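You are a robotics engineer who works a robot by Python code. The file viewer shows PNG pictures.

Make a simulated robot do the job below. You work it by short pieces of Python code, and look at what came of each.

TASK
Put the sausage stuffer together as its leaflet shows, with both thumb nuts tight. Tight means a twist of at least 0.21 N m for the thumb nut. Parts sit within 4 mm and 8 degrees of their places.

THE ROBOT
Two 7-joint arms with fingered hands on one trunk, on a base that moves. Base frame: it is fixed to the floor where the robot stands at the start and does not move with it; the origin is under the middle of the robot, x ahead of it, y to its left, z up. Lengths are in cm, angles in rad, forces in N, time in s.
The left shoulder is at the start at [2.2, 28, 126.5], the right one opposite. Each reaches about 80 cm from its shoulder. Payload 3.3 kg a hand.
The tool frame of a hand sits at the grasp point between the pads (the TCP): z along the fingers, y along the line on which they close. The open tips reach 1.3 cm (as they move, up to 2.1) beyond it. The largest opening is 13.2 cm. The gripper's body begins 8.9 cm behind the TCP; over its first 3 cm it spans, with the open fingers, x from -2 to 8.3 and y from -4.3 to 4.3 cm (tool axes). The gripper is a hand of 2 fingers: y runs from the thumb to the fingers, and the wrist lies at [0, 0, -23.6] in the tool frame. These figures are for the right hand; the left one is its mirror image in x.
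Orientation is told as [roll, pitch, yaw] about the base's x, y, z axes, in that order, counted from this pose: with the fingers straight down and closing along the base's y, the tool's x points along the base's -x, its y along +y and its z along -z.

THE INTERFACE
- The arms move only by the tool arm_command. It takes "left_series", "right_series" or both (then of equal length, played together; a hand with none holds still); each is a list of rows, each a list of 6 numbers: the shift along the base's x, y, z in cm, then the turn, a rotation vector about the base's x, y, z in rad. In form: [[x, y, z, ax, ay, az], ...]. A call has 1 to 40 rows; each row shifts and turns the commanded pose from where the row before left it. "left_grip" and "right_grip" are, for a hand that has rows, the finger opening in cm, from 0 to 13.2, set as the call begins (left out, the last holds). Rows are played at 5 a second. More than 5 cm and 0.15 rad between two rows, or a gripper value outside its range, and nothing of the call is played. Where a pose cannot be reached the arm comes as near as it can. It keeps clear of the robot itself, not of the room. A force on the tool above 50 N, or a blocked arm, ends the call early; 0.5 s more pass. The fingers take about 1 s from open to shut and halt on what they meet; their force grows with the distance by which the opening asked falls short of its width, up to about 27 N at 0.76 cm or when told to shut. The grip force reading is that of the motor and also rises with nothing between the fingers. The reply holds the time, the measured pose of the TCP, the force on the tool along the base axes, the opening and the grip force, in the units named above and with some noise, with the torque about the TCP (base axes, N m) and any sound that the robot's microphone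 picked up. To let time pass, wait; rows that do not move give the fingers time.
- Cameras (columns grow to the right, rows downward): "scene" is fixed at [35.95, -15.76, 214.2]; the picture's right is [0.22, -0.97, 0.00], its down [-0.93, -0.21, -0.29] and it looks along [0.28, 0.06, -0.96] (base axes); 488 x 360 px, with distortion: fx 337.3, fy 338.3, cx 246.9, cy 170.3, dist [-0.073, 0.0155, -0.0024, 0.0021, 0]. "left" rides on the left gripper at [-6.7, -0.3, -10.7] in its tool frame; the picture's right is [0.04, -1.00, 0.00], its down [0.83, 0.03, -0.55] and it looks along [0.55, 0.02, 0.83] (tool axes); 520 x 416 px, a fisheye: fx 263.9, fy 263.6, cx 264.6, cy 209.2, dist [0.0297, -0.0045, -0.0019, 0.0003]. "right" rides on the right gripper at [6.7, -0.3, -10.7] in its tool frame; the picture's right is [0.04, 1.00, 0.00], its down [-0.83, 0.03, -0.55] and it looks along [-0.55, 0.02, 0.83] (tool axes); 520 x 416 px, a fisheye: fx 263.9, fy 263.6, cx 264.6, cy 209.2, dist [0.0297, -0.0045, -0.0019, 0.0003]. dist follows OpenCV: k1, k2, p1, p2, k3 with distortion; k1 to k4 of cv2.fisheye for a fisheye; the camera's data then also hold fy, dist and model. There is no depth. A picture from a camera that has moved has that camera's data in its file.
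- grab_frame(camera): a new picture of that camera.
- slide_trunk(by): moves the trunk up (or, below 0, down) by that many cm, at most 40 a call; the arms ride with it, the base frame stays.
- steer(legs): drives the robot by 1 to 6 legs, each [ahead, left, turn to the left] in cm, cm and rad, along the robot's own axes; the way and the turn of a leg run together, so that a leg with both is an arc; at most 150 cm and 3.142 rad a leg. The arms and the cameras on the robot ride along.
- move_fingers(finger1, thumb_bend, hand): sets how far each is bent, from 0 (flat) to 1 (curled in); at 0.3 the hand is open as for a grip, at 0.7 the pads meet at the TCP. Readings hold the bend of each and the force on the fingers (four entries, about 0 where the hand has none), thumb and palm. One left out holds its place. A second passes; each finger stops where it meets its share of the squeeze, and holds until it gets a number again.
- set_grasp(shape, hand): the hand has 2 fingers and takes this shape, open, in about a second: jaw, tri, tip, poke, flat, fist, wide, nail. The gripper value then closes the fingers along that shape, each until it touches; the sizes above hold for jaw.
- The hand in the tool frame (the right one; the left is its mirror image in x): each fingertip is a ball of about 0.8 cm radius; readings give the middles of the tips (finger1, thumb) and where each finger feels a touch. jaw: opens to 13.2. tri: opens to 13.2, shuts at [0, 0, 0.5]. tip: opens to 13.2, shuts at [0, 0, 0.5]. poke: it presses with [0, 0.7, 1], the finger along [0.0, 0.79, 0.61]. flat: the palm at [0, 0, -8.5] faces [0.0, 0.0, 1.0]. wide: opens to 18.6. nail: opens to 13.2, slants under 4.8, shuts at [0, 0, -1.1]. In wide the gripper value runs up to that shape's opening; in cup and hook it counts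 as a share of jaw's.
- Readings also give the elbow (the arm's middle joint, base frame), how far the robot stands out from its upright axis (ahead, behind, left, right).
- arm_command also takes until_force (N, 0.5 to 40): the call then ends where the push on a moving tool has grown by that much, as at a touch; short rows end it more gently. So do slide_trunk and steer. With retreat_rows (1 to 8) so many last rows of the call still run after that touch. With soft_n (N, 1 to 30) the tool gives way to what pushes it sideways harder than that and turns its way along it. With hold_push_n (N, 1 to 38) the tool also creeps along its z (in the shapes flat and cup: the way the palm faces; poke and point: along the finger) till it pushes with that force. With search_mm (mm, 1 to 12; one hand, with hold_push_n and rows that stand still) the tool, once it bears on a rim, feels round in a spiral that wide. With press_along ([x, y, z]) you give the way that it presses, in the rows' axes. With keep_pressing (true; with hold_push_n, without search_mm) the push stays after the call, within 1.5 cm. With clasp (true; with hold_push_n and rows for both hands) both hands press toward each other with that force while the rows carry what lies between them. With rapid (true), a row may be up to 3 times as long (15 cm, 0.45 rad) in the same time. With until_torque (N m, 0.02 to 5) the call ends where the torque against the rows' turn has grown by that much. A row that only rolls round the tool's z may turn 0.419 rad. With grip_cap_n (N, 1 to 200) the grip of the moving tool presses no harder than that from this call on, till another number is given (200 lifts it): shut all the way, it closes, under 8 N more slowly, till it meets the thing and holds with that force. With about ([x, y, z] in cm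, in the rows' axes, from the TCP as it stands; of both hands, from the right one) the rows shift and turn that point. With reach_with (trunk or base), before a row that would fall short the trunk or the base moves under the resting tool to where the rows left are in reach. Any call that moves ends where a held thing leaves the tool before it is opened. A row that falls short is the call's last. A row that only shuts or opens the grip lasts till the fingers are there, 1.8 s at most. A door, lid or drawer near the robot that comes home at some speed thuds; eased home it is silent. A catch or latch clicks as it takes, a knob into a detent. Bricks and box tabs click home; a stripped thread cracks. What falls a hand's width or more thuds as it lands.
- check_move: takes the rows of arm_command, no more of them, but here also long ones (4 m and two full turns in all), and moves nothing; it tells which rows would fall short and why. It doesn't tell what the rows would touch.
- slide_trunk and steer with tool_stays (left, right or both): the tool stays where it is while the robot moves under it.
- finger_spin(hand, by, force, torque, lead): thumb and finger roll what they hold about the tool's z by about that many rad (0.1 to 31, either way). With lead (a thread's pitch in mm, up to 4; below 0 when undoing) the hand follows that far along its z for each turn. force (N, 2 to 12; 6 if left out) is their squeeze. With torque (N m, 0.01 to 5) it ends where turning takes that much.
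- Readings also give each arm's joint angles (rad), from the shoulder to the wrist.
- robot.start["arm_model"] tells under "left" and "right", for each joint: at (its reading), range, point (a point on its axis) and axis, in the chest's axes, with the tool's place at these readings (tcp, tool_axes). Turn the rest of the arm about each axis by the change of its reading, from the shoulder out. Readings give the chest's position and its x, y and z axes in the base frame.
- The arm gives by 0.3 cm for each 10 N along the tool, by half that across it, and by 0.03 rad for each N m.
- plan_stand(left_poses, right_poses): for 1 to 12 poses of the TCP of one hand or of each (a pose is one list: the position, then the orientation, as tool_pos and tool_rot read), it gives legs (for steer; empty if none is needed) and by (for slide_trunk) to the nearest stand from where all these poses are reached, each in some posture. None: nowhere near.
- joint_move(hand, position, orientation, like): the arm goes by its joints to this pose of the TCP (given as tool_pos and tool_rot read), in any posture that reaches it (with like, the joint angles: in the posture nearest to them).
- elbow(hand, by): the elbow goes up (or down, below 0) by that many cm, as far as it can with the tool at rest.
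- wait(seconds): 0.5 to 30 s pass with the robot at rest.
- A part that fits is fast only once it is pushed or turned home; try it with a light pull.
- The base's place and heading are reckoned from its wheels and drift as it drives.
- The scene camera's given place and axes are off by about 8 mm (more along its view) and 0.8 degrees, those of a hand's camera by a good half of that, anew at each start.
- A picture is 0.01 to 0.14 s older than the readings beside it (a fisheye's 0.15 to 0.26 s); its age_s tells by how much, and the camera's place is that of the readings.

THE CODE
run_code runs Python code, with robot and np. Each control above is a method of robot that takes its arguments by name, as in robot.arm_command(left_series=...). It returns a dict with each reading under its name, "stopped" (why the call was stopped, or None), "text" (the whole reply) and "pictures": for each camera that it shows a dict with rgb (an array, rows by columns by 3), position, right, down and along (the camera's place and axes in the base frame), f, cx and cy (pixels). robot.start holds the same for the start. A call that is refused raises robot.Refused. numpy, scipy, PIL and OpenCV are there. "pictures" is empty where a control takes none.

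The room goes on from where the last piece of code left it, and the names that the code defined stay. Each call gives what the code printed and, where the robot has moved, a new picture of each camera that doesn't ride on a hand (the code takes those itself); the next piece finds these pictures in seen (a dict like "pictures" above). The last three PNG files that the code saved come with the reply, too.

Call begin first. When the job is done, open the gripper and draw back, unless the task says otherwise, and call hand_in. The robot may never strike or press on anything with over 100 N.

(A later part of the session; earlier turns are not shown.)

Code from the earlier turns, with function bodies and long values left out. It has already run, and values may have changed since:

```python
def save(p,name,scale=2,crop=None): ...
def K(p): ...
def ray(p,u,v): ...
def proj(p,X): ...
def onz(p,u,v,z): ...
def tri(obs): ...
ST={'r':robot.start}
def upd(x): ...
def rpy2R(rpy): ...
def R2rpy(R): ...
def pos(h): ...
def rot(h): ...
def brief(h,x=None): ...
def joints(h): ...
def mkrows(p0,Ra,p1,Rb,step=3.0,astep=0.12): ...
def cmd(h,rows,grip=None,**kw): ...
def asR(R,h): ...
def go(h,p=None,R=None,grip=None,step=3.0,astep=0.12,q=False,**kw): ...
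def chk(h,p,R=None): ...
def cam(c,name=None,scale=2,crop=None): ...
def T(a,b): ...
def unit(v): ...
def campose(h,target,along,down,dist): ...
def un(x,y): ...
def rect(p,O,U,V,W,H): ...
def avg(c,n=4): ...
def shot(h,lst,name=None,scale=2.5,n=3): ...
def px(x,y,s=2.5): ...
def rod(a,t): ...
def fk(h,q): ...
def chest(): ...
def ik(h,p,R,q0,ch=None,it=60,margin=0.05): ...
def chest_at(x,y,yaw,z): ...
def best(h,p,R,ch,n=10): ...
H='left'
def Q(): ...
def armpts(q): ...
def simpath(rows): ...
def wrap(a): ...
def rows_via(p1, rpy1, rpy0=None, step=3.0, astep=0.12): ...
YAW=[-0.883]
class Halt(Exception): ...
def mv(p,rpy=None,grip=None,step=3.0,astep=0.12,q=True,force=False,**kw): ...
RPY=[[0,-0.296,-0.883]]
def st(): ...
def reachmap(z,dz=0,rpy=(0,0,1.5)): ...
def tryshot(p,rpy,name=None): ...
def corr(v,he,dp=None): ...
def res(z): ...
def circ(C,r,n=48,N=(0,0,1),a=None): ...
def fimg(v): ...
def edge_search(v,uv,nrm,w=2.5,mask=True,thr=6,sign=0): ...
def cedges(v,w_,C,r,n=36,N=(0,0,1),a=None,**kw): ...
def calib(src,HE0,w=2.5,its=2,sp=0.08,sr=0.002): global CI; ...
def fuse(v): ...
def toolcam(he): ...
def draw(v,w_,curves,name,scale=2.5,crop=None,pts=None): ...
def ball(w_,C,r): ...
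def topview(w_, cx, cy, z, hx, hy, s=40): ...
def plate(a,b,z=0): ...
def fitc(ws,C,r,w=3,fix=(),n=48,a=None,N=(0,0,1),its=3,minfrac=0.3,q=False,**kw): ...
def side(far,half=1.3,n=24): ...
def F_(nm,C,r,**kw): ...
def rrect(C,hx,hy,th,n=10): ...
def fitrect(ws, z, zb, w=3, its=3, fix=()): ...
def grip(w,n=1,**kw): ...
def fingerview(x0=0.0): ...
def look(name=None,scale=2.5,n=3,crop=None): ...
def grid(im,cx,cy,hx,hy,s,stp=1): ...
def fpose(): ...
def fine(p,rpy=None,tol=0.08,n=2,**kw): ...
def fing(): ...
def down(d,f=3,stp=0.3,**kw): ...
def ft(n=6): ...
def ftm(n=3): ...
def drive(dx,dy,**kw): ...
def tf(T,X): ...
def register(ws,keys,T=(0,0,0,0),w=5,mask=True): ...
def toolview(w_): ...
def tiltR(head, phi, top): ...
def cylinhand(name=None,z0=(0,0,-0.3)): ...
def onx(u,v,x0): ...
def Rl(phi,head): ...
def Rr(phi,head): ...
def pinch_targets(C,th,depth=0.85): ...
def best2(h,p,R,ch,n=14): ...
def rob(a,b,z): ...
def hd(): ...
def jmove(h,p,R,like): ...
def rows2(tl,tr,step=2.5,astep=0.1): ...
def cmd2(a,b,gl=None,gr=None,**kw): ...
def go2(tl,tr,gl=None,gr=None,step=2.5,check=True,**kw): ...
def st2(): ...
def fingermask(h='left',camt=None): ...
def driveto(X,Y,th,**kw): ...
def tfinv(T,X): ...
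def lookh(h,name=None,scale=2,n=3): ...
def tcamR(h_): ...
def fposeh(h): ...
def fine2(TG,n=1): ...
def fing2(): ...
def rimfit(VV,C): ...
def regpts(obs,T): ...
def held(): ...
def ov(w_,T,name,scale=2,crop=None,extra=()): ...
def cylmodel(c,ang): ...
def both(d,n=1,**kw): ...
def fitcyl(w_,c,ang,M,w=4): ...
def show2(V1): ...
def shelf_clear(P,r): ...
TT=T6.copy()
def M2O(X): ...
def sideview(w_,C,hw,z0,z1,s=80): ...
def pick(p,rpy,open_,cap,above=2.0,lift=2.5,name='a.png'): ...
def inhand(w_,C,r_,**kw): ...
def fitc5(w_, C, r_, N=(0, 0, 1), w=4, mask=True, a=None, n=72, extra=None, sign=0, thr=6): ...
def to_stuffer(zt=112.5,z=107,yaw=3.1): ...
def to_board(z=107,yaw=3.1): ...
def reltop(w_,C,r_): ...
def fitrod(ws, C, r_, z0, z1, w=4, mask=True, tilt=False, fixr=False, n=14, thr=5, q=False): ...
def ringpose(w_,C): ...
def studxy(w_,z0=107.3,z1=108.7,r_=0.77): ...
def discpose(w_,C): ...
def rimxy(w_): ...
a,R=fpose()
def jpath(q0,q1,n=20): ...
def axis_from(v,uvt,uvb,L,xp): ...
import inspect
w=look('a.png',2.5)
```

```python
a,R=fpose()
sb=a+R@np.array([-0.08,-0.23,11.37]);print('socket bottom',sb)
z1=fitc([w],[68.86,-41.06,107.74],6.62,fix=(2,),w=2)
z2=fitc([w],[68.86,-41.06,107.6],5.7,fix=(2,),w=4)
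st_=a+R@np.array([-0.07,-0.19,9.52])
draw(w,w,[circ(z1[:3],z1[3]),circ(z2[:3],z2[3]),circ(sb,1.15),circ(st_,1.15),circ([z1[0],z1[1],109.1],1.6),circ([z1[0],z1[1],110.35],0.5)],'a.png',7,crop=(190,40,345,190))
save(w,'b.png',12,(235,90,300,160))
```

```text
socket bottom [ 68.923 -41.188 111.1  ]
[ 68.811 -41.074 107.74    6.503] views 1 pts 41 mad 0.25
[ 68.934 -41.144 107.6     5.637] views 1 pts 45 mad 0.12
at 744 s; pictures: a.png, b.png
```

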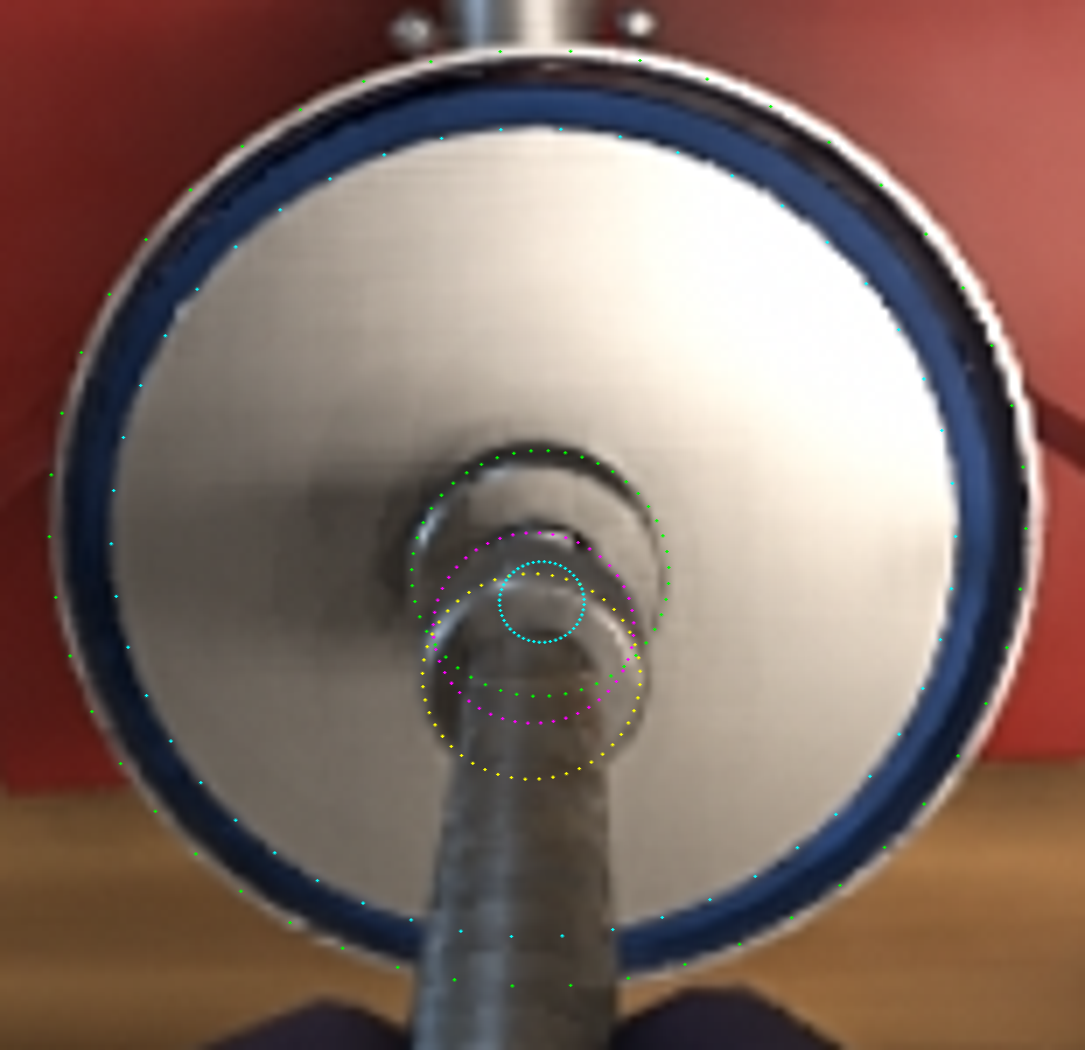

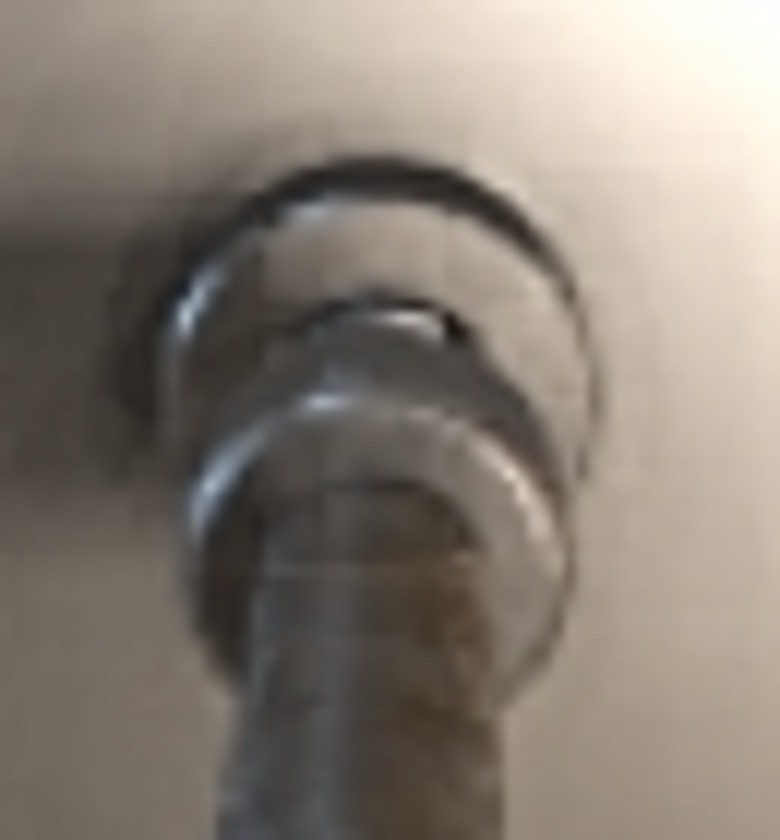

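```python
YAW[0]=3.1;RPY[0]=[0,0,3.1]
x=cmd(H,[[-0.01,0.03,-0.2,0,0,0]]+[[0,0,-0.2,0,0,0]]*11,until_force=2.0);print(x['stopped'],fpose()[0],x['left_ft_force'],x['left_moment'])
upd(robot.wait(seconds=0.5));print(ST['r']['left_mean force']);fing()
w=look('a.png',7,crop=(190,40,345,190));save(w,'b.png',2)
```

```text
stopped in row 12 (left hand): the force on the tool changed by as much as was asked; the commanded pose now lies on the row's line, as far along as the tool got [ 68.942 -41.357 120.242] [-0.4, -0.3, -0.9] [0.0, -0.01, -0.01]
[-0.22, 0.47, -1.07]
w 0.77 gf 17.7 tips [[-0.01, 1.01, 0.52], [-0.06, -1.18, 0.36]] ff [15.5, 0.0, 0.0, 0.1, 15.5, 0.1] F [0.3, -0.4, -1.2] M [0.01, 0.0, 0.02] ['left_touch: [[-0.1, 0.58, 0.5], [-0.13, -0.65, 0.48]]']
at 748 s; pictures: scene, a.png, b.png
```

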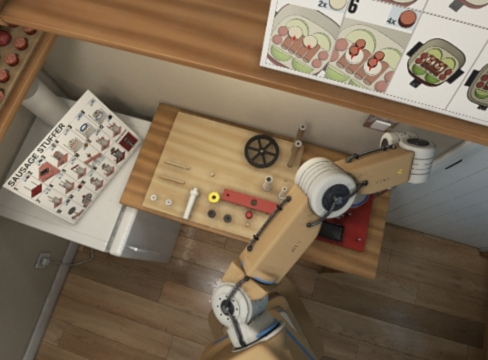

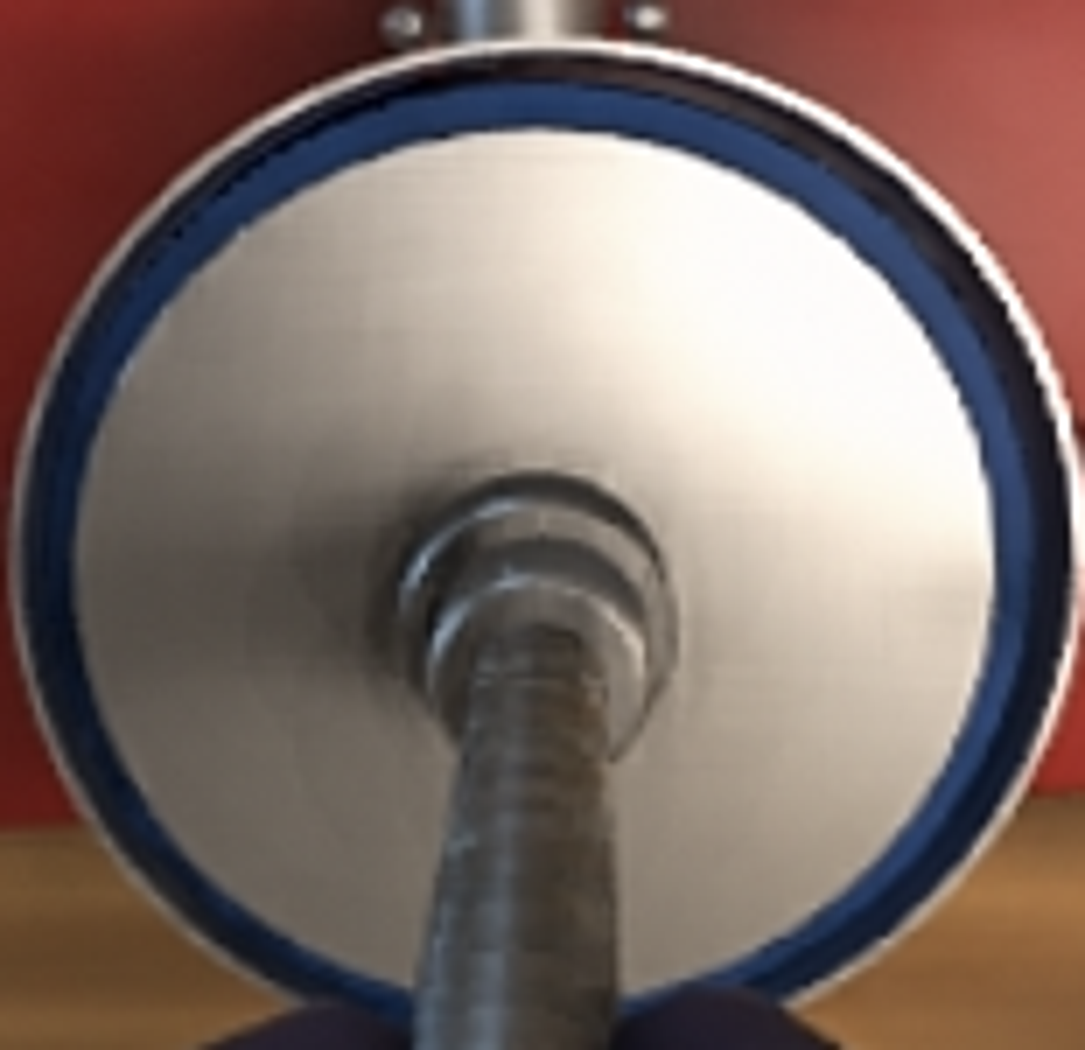

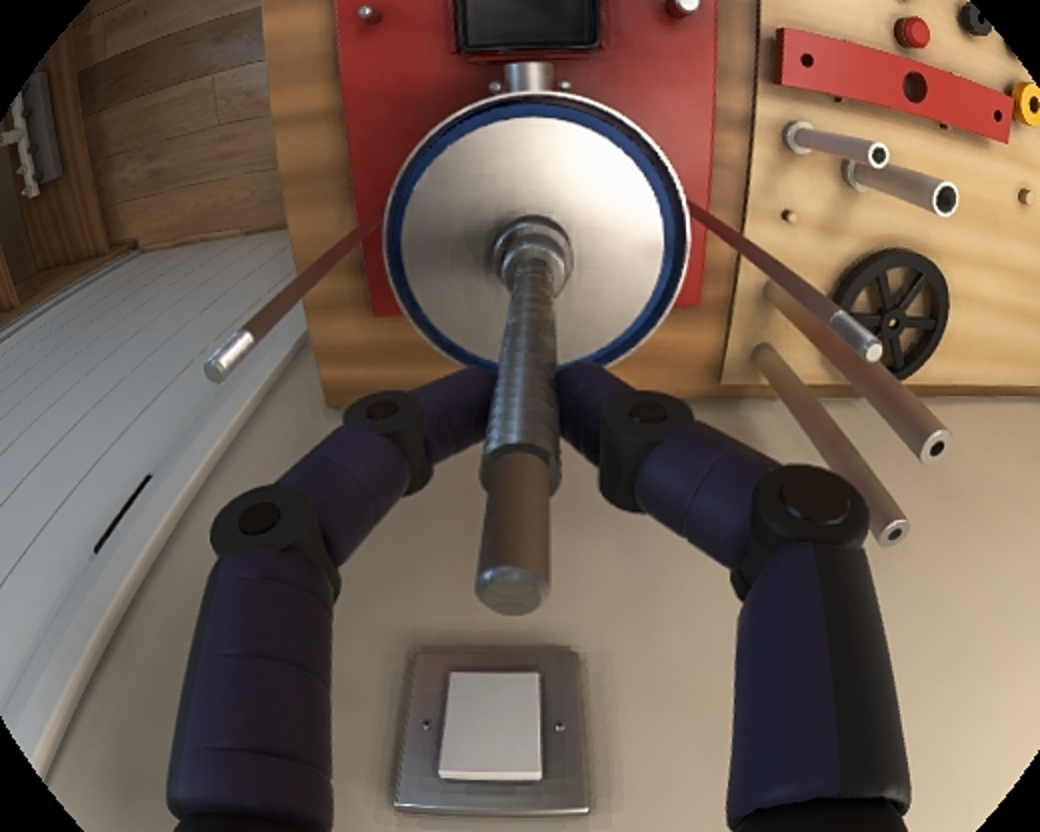

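```python
down(0.4,4,0.1)
upd(robot.wait(seconds=0.5));print(ST['r']['left_mean force'],fpose()[0]);fing()
grip(1.6,2);fing()
grip(4,2);fing()
w=look('a.png',2.5)
```

```text
down stopped in row 3 (left hand): the force on the tool changed by as much as was asked; the commanded pose now lies on the row's line, as far along as the tool got [ 68.902 -41.342 120.242] [0.7, -0.7, -0.9] [0.04, -0.02, 0.02]
[0.0, -0.47, -1.56] [ 68.908 -41.343 120.243]
w 0.77 gf 18.2 tips [[-0.01, 1.01, 0.52], [-0.06, -1.18, 0.36]] ff [15.6, 0.0, 0.1, 0.0, 15.5, 0.0] F [0.4, 0.5, -1.6] M [0.01, -0.01, 0.01] ['left_touch: [[-0.06, 0.55, 0.47], [-0.09, -0.56, 0.42]]']
w 1.49 gf 0.1 tips [[0.02, 1.5, 0.47], [0.03, -1.55, 0.38]] ff [0.1, 0.0, 0.0, 0.0, 0.1, 0.0] F [0.6, 0.4, -0.1] M [-0.01, 0.01, -0.04] []
w 3.97 gf 0.1 tips [[0.01, 2.85, 0.44], [-0.05, -2.85, 0.5]] ff [0.0, 0.0, 0.1, 0.0, 0.0, 0.0] F [-0.4, -0.4, 0.6] M [0.01, 0.0, -0.02] []
at 752 s; pictures: scene, a.png
```

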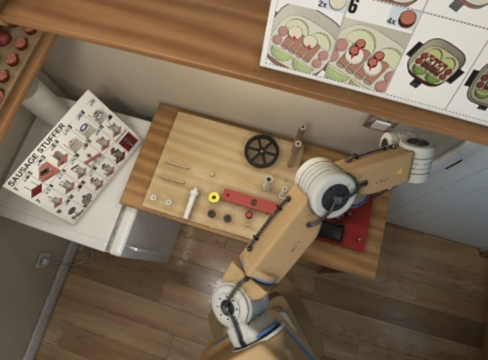

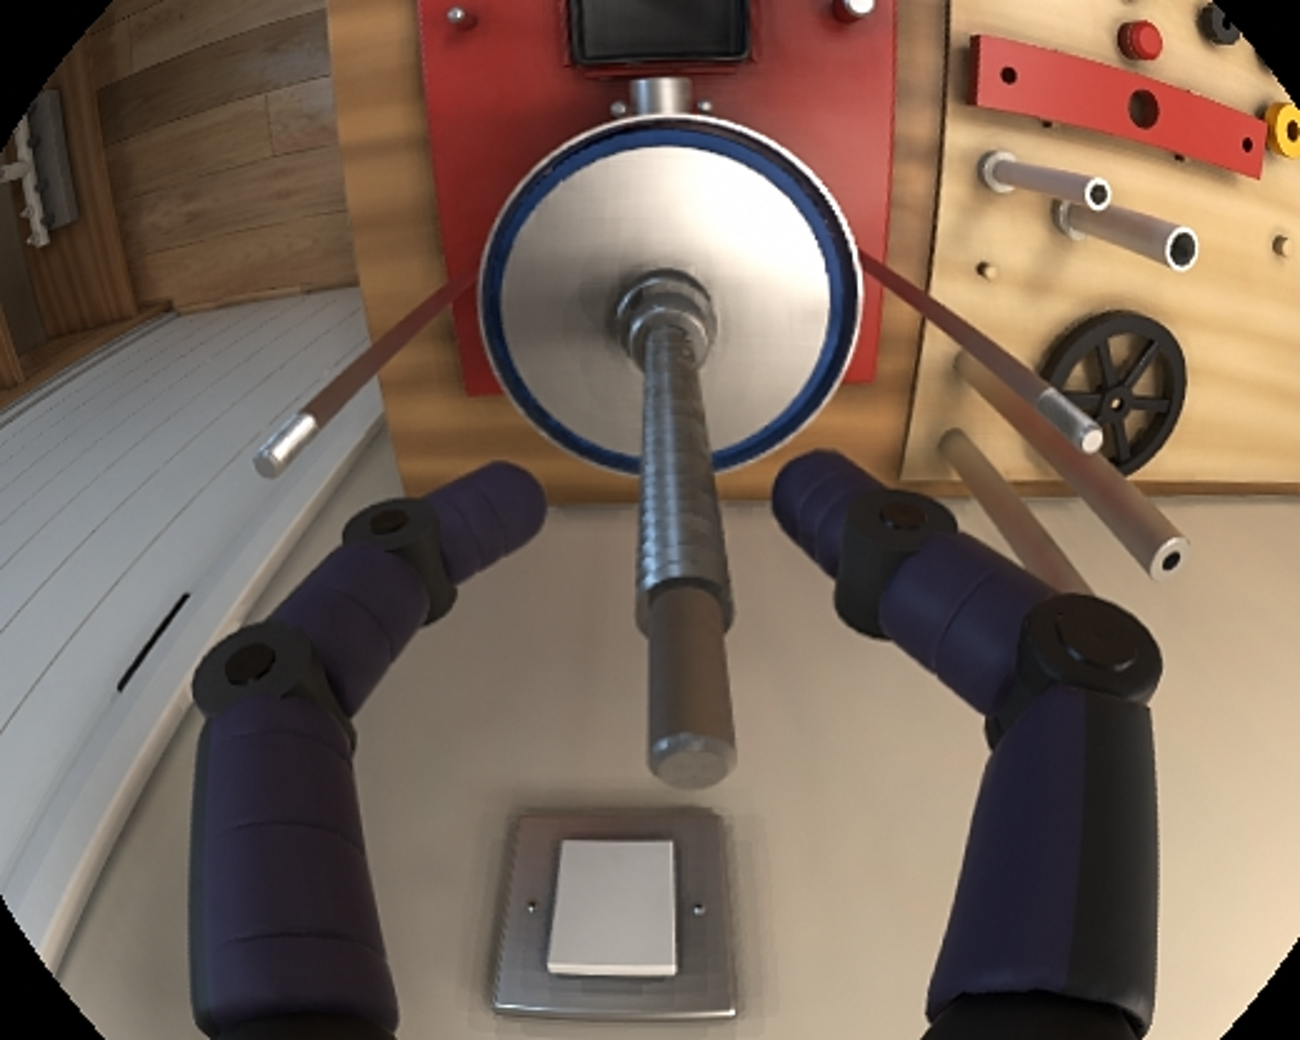

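```python
WS=[w]
mv([64.5,-41.3,120.2],until_force=3);upd(robot.wait(seconds=0.5));WS.append(look())
mv([60,-41.3,120.2],until_force=3);upd(robot.wait(seconds=0.5));WS.append(look('a.png',2))
mv([60,-47,120.2],until_force=3);upd(robot.wait(seconds=0.5));WS.append(look())
mv([60,-34,120.2],until_force=3);upd(robot.wait(seconds=0.5));WS.append(look('b.png',2))
mv([60,-26,120.2],until_force=3);upd(robot.wait(seconds=0.5));WS.append(look('c.png',2))
print(Q())
```

```text
[ 2.62   1.079 -2.436  2.025 -1.485  0.433  1.587]
at 776 s; pictures: scene, a.png, b.png, c.png
```

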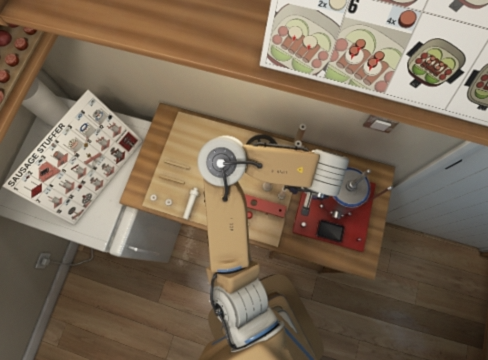

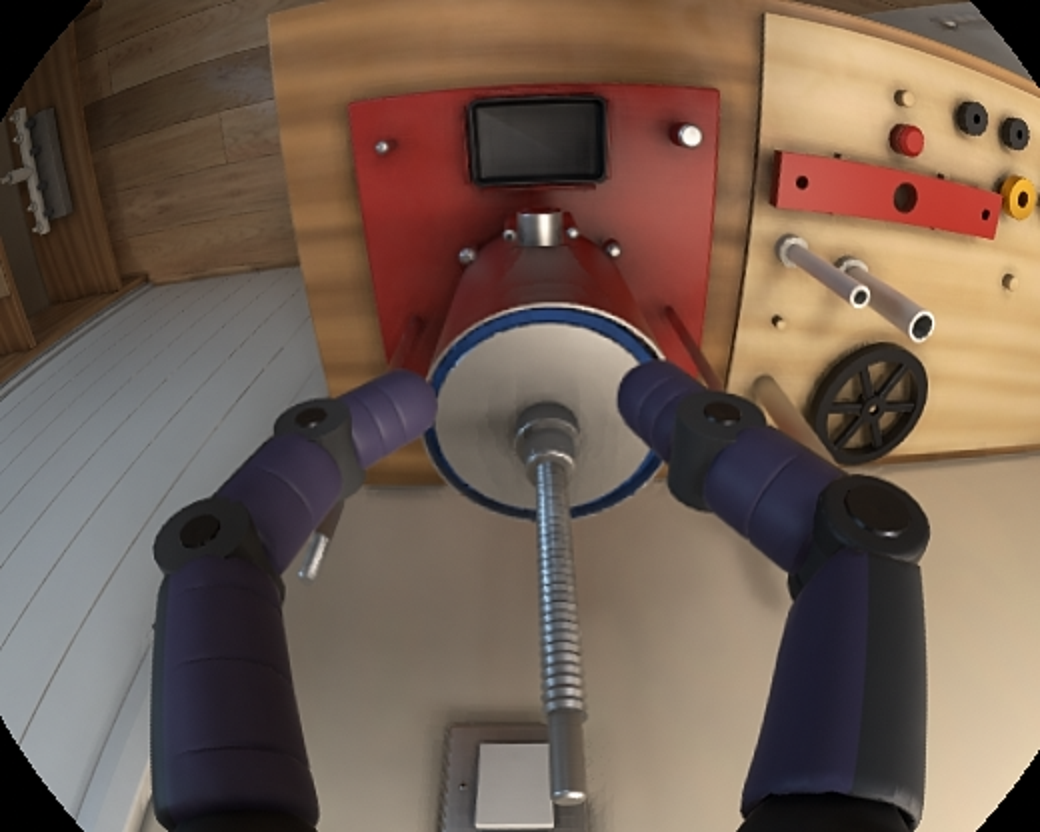

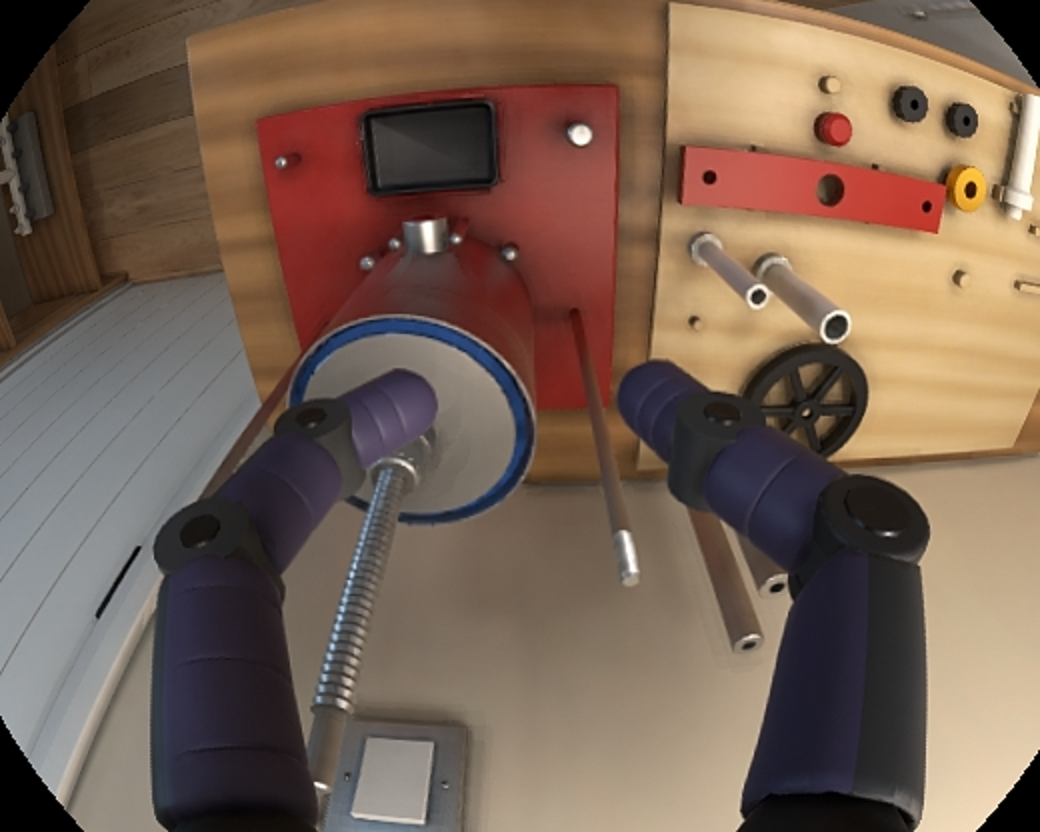

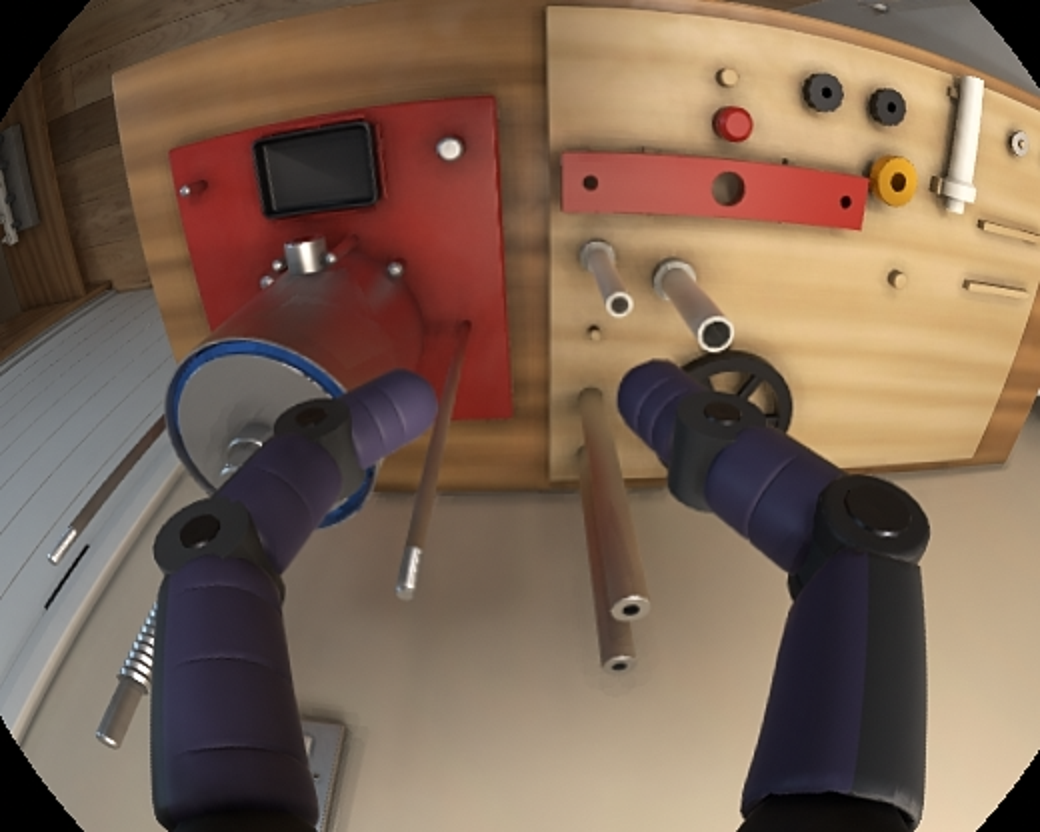

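```python
FM=fingermask();MASK=FM
T7=register(WS,['b1','b2','b3','bu','thick','thin','pegL','n1','n2'],TT,mask=FM)
print('sleeveA',tri([(WS[0],*px(1169,560,2.5)),(WS[4],*px(748,644,2)),(WS[5],*px(631,609,2))]))
print('sleeveB',tri([(WS[4],*px(776,588,2)),(WS[5],*px(619,665,2))]))
print('rodL',tri([(WS[0],*px(1091,440,2.5)),(WS[4],*px(630,580,2)),(WS[5],*px(405,594,2))]))
print('rodR',tri([(WS[0],*px(269,463,2.5)),(WS[2],*px(308,576,2)),(WS[5],*px(54,558,2))]))
print('spin',tri([(WS[0],*px(693,761,2.5)),(WS[2],*px(569,797,2)),(WS[5],*px(108,741,2))]))
save(WS[1],'a.png',2);save(WS[3],'b.png',2)
```

```text
T [-1.193  0.346  0.004 -0.001] 47 mad 0.25
sleeveA (array([ 76.62, -23.08, 114.64]), [0.71, 2.14, 1.7])
sleeveB (array([ 74.57, -23.19, 116.39]), [1.27, 1.27])
rodL (array([ 69.49, -31.11, 117.29]), [0.07, 0.12, 0.09])
rodR (array([ 68.72, -50.59, 117.05]), [0.05, 0.02, 0.04])
spin (array([ 69.  , -40.97, 125.18]), [0.04, 0.03, 0.03])
at 776 s; pictures: a.png, b.png
```

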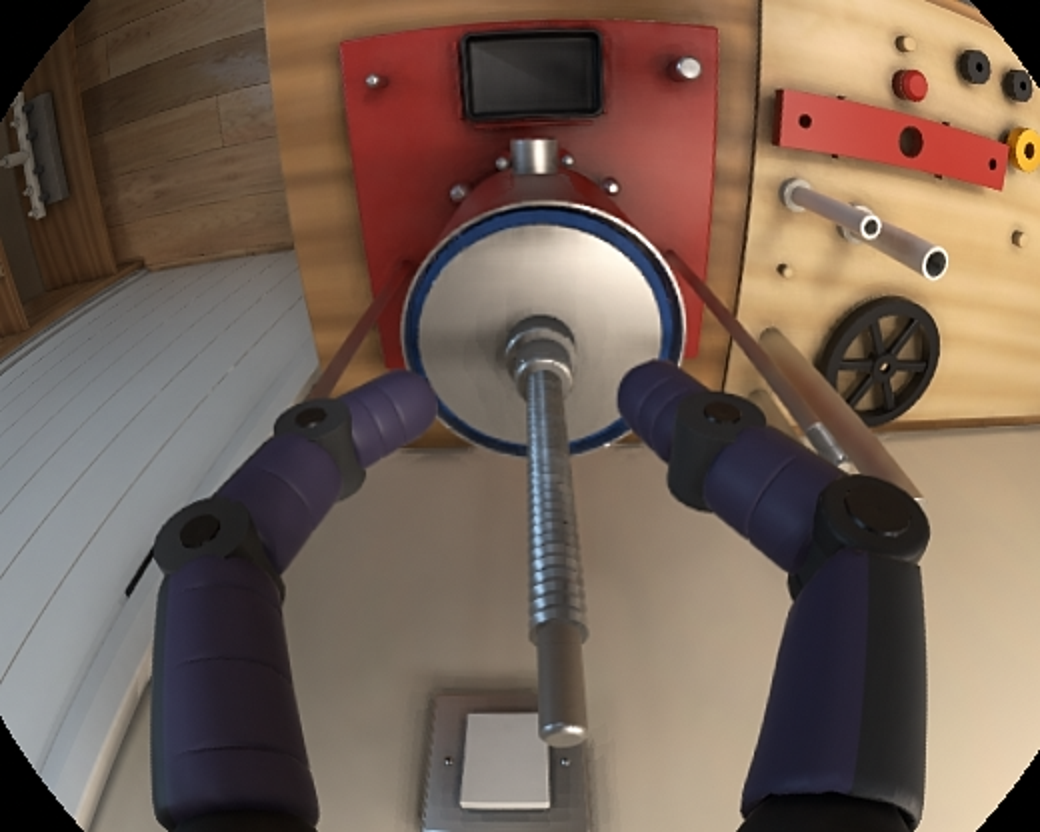

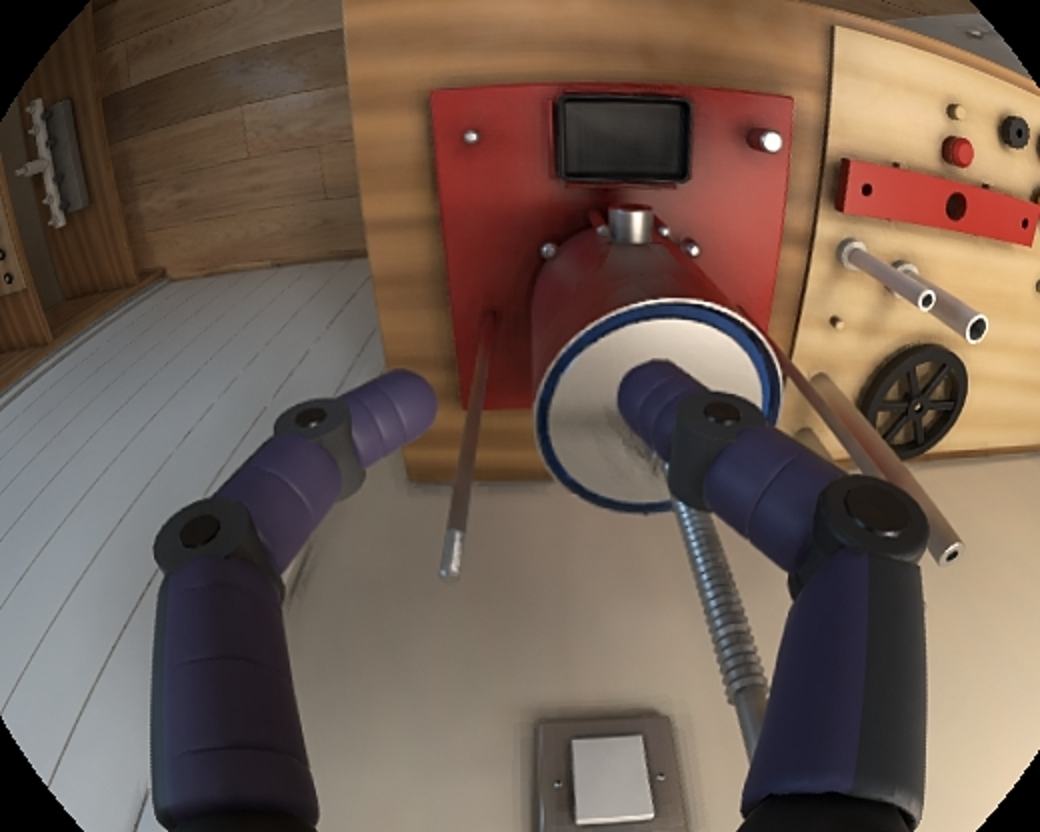

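```python
SA,e=tri([(WS[0],*px(1169,560,2.5)),(WS[4],*px(776,588,2)),(WS[5],*px(631,609,2)),(WS[3],*px(951,553,2))]);print(SA,e)
SB,e=tri([(WS[4],*px(748,644,2)),(WS[5],*px(619,665,2))]);print(SB,e)
print(tri([(WS[0],*px(269,463,2.5)),(WS[2],*px(308,576,2)),(WS[5],*px(54,558,2)),(WS[3],*px(450,575,2))]))
zA=fitc(WS,SA,0.42,w=1.5,n=20,mask=FM)
zB=fitc(WS,SB,0.42,w=1.5,n=20,mask=FM)
rA=fitrod(WS,SA,0.9,95,112,mask=FM,tilt=True)
rB=fitrod(WS[4:5],SB,0.9,104,112,mask=FM,fixr=True)
rl=fitrod(WS,[69.49,-31.11],0.39,108,116.8,w=2.5,mask=FM)
rr=fitrod(WS,[68.72,-50.59],0.39,108,116.8,w=2.5,mask=FM)
sp=fitrod(WS,[69,-40.97],0.5,122.8,124.9,w=2.5,mask=FM)
sp2=fitrod(WS,[69,-40.97],0.68,111.5,122,w=2.5,mask=FM,tilt=True)
draw(WS[5],WS[5],[circ(zA[:3],0.9),circ(zB[:3],0.9),circ([rA[0],rA[1],90.72],0.9),circ([rl[0],rl[1],117.2],0.39),circ([rl[0],rl[1],91.7],0.39)],'a.png',5,crop=(170,140,370,350))
draw(WS[0],WS[0],[circ(zA[:3],0.9),circ(zB[:3],0.9),circ([rA[0],rA[1],90.72],0.9),circ([rl[0],rl[1],117.2],0.39),circ([rl[0],rl[1],91.7],0.39)],'b.png',6,crop=(330,90,510,260))
```

```text
[ 77.39 -21.61 112.75] [0.05, 0.2, 0.11, 0.15]
[ 84.11 -21.77 112.33] [0.0, 0.0]
(array([ 68.76, -50.65, 117.01]), [0.06, 0.04, 0.03, 0.05])
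[ 77.368 -21.552 112.806   0.449] views 3 pts 60 mad 0.19
[ 58.704 -24.75  126.87    0.068] views 1 pts 20 mad 0.04
rod [ 77.253 -21.619   1.096   0.01    0.007] [16, 2, 0, 0, 0, 6] 0.19
rod [ 78.654 -23.953   0.9     0.      0.   ] [2] 0.07
rod [ 69.455 -31.04    0.383   0.      0.   ] [28, 8, 0, 0, 0, 16] 0.12
rod [ 68.761 -50.733   0.384   0.      0.   ] [26, 4, 0, 20, 0, 24] 0.29
rod [ 69.615 -40.972   0.55    0.      0.   ] [26, 0, 8, 0, 0, 0] 0.14
rod [ 68.697 -40.936   0.596  -0.003   0.006] [20, 28, 20, 2, 10, 0] 0.24
at 776 s; pictures: a.png, b.png
```

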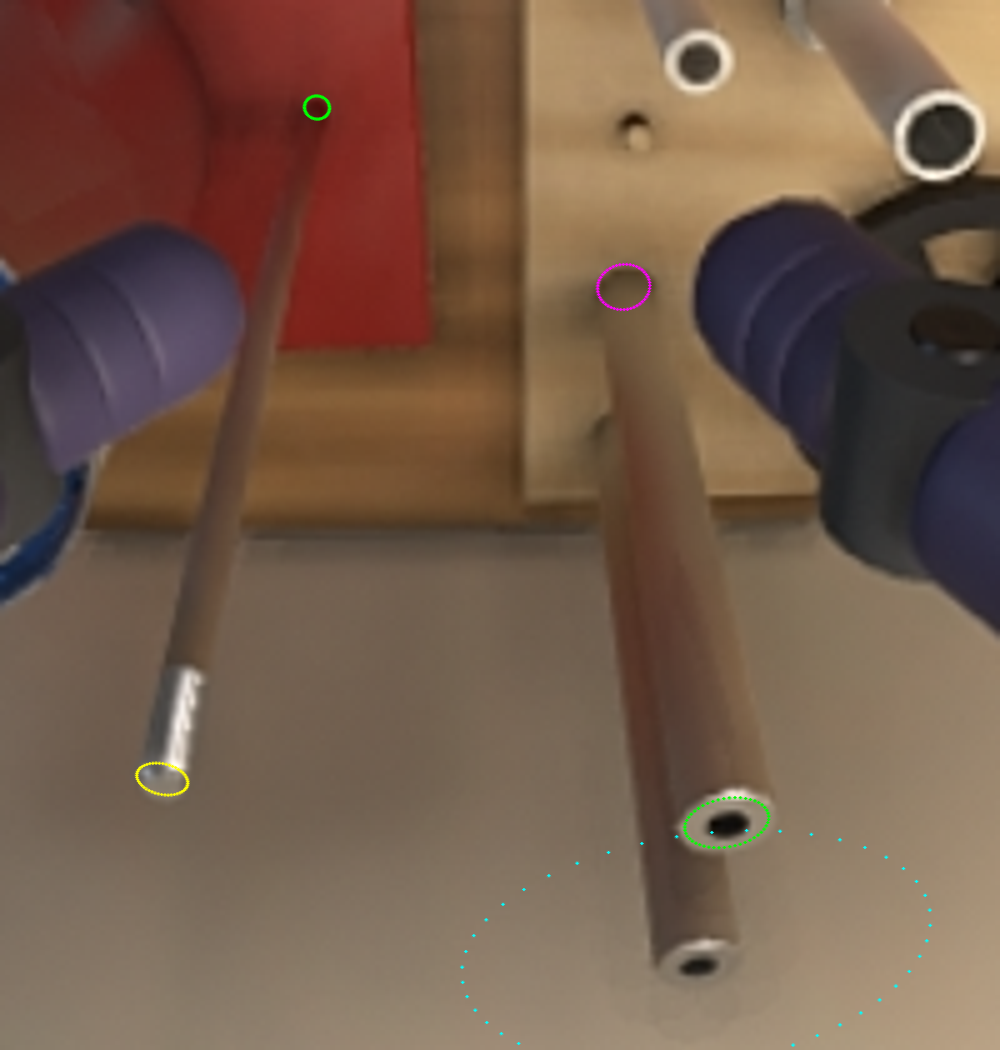

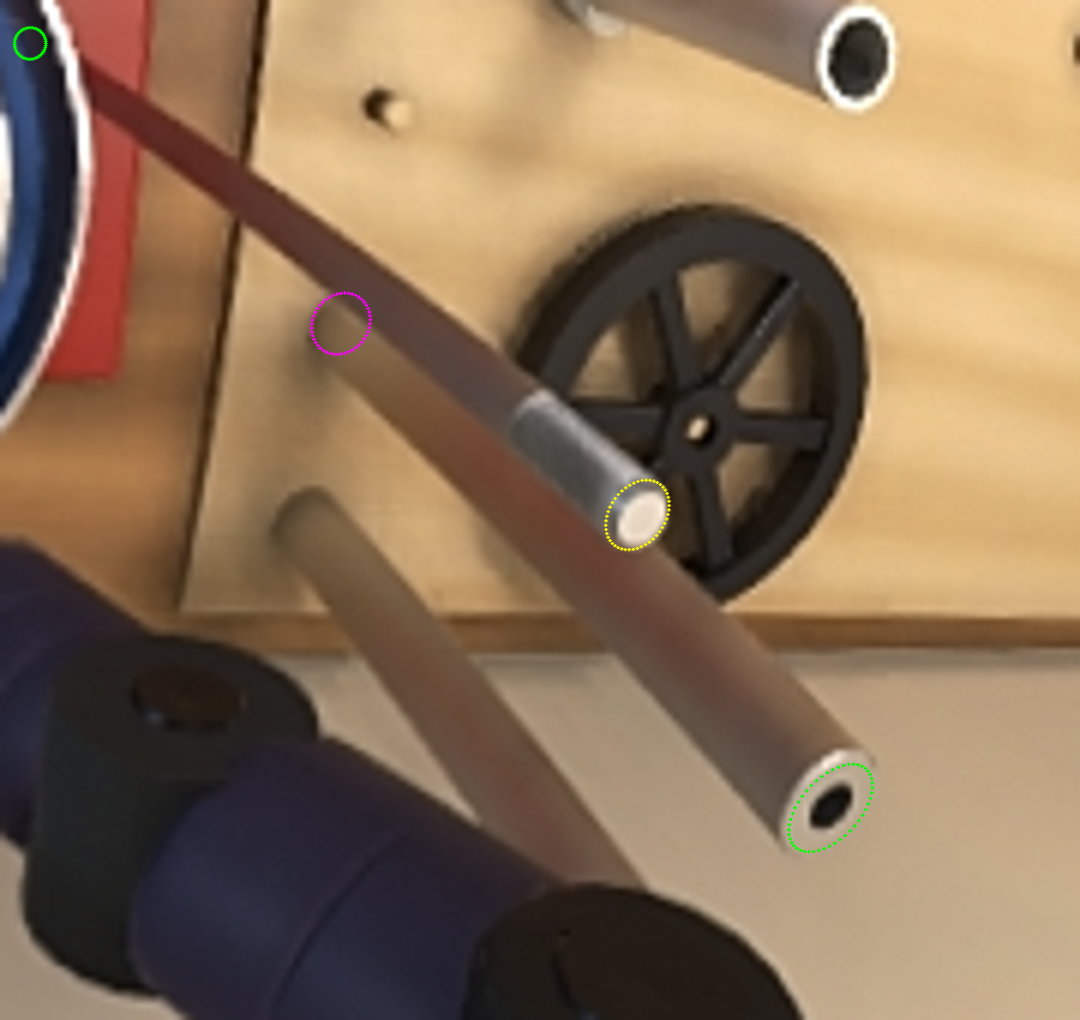

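```python
import time
def scan(stand,targets,h='left',n=6):
    ch=chest_at(*stand);out=[]
    for p,R in targets:
        b=best(h,p,R,ch,n)
        out.append(None if b is None else (round(b[0],2),b[1].round(1).tolist(),b[2].round(0).tolist()))
    return out
t0=time.time()
phi=1.35
TG_=[([77.35,-21.6,110.5],Rl(phi,-0.05)),([83.4,-21.9,110.5],Rl(phi,-0.05)),([69.45,-31.05,137.5],Rl(phi,-0.05)),([69.45,-31.05,111.5],Rl(phi,-0.05)),([68.75,-50.7,137.5],Rl(phi,-0.05)),([68.75,-50.7,111.5],Rl(phi,-0.05))]
for stand in [(6,-40,-0.05,130),(6,-50,-0.05,130)]:
    print(stand)
    for o in scan(stand,TG_): print('  ',o)
print(time.time()-t0)
```

```text
(6, -40, -0.05, 130)
   (np.float64(0.9), [1.2, 0.5, -1.5, 1.3, 0.2, -0.8, 2.9], [35.0, -2.0, 120.0])
   (np.float64(0.69), [1.2, 0.3, -1.4, 0.9, 0.1, -0.6, 2.9], [37.0, -8.0, 120.0])
   (np.float64(0.48), [1.3, 0.1, -0.5, 1.6, -0.8, -1.5, 2.9], [39.0, -13.0, 126.0])
   (np.float64(0.77), [1.3, 0.4, -1.7, 1.6, 0.4, -1.2, 3.0], [37.0, -5.0, 122.0])
   None
   (np.float64(0.05), [1.3, -0.4, -1.8, 0.8, -0.2, -1.2, -2.8], [35.0, -26.0, 124.0])
(6, -50, -0.05, 130)
   (np.float64(1.11), [1.0, 0.7, -1.2, 1.4, 0.1, -0.6, 2.8], [32.0, -6.0, 118.0])
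   (np.float64(0.91), [1.2, 0.5, -1.3, 0.9, 0.0, -0.4, 2.9], [35.0, -12.0, 120.0])
   (np.float64(0.56), [2.3, 0.5, -2.0, 1.7, -0.9, -0.6, -2.0], [31.0, -11.0, 148.0])
   (np.float64(0.75), [0.8, 0.6, -1.1, 1.8, 0.5, -1.0, 2.3], [30.0, -9.0, 113.0])
   (np.float64(0.32), [1.5, -0.1, -0.8, 1.3, -0.5, -1.5, 2.9], [39.0, -28.0, 130.0])
   (np.float64(0.46), [1.3, 0.1, -1.7, 1.3, 0.3, -1.3, 3.0], [38.0, -24.0, 121.0])
1.0093796253204346
at 776 s; pictures: none, as the robot has not moved
```

```python
w_=lookh('right','a.png',2)
print(w_['position'],w_['along'],w_['right'],w_['down'])
w_=WS[3];save(w_,'b.png',4,(0,0,200,300))
```

```text
[ 13.194 -80.758 132.382] [-0.198  0.203 -0.959] [-0.73  -0.684  0.006] [-0.654  0.701  0.284]
at 776 s; pictures: scene, a.png, b.png
```

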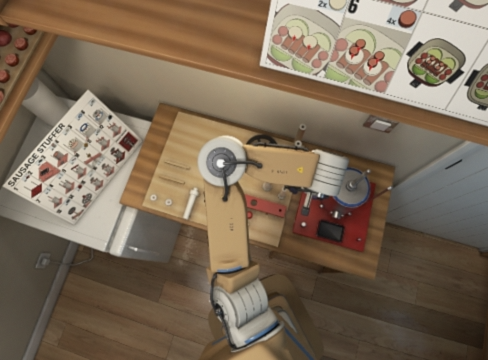

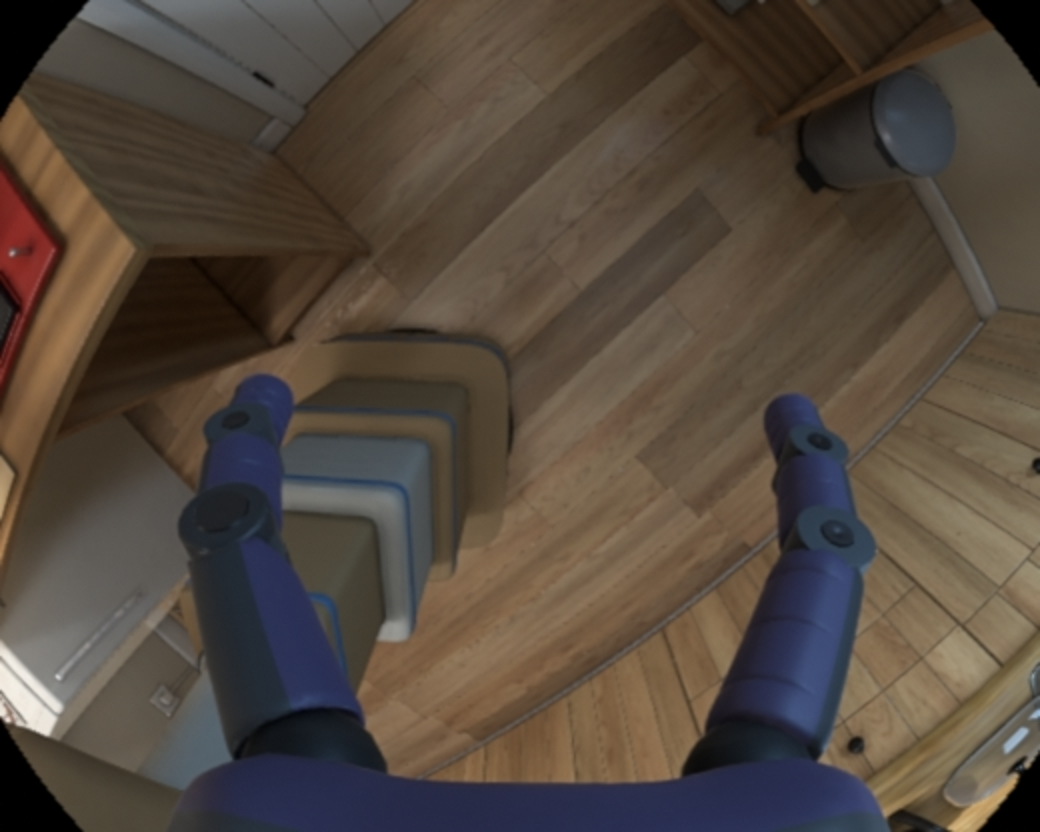

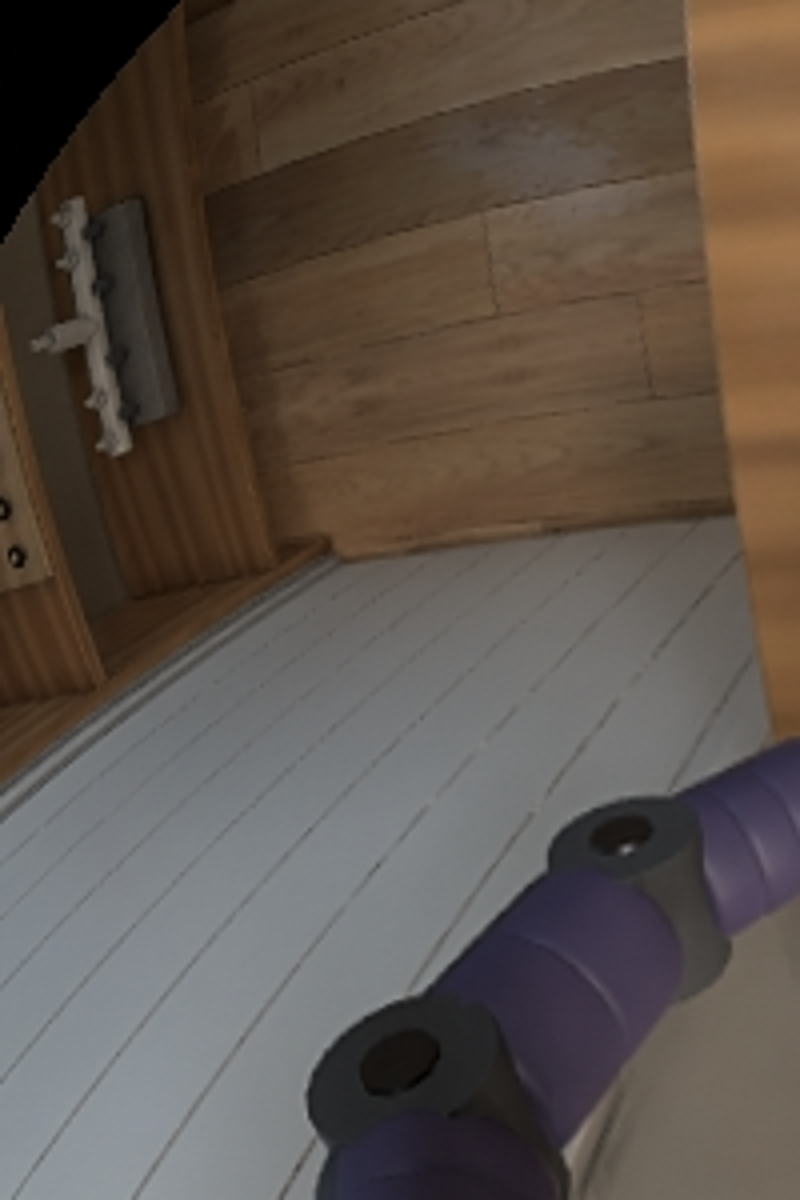

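```python
w_=lookh('right')
for uv in [(765,130),(680,10),(985,320),(700,600),(480,740),(370,255),(810,190)]: print(uv,onz(w_,*px(*uv,2),0).round(0))
mv([52,-20,120.2],[0,0,3.1],until_force=4)
mv([48,-18,120.2],[0,0,0.8],until_force=4);st()
mv(rob(43,22,120),[0,-0.6,-0.7],until_force=4);st()
```

```text
(765, 130) [  -5. -152.    0.]
(680, 10) [  33. -160.    0.]
(985, 320) [-100. -179.    0.]
(700, 600) [-94. -46.   0.]
(480, 740) [-86.  51.   0.]
(370, 255) [ 45. -57.   0.]
(810, 190) [ -25. -150.    0.]
Traceback (most recent call last):
  File "code113", line 3, in <module>
    mv([52,-20,120.2],[0,0,3.1],until_force=4)
    ~~^^^^^^^^^^^^^^^^^^^^^^^^^^^^^^^^^^^^^^^^
  File "code21", line 31, in mv
    if 'every row is in reach' not in t_: raise Halt(t_)
                                          ^^^^^^^^^^^^^^
Halt: left hand would fall short: row 2, 3, 4 (row 2: joint 3, 5 at its end (1 is at the shoulder); short by 1.3 cm and 0.0 rad; another posture of the arm reaches the last pose; with reach_with the robot looks for a place from which the rows are in reach)
left fingertips at the last pose, as now bent (base frame): [[51.7, -22.8, 119.8], [52.0, -17.2, 119.8]]
at 777 s; pictures: scene
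```

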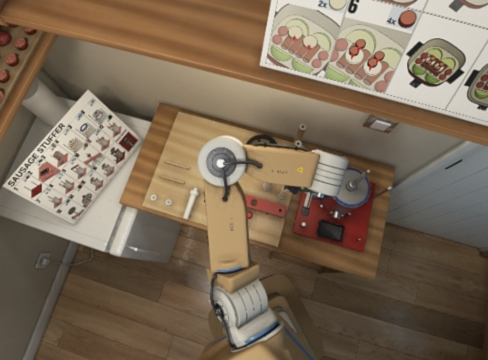

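```python
mv([55,-42,120.2],[0,0,3.1],until_force=4)
mv([54,-45,120.2],[0,0,-0.5],step=3,astep=0.14);st()
mv(rob(45,22,120),[0,-0.6,-0.8],until_force=4);st()
```

```text
left t 792.6 pos [54.2, -44.83, 120.08] rot [-0.001, 0.003, -0.507] F [-0.5, 0.1, -1.6] M [-0.01, 0.0, -0.01] w 3.95 gf 0.1 stop: None
left q [2.313, 0.449, -2.304, 1.714, -1.119, 0.597, -1.632] elbow [51.72, -23.48, 155.53] chest [7.23, -31.62, 138.36]
shelf 5.2
left t 796.5 pos [53.55, -51.34, 119.89] rot [0.0, -0.594, -0.798] F [1.3, -1.1, -0.1] M [0.04, -0.01, 0.03] w 3.95 gf 0.1 stop: None
left q [2.285, 0.429, -2.176, 2.166, -1.079, -0.208, -1.435] elbow [51.69, -24.42, 154.85] chest [7.29, -31.62, 138.46]
shelf 5.4
at 797 s; pictures: scene
```

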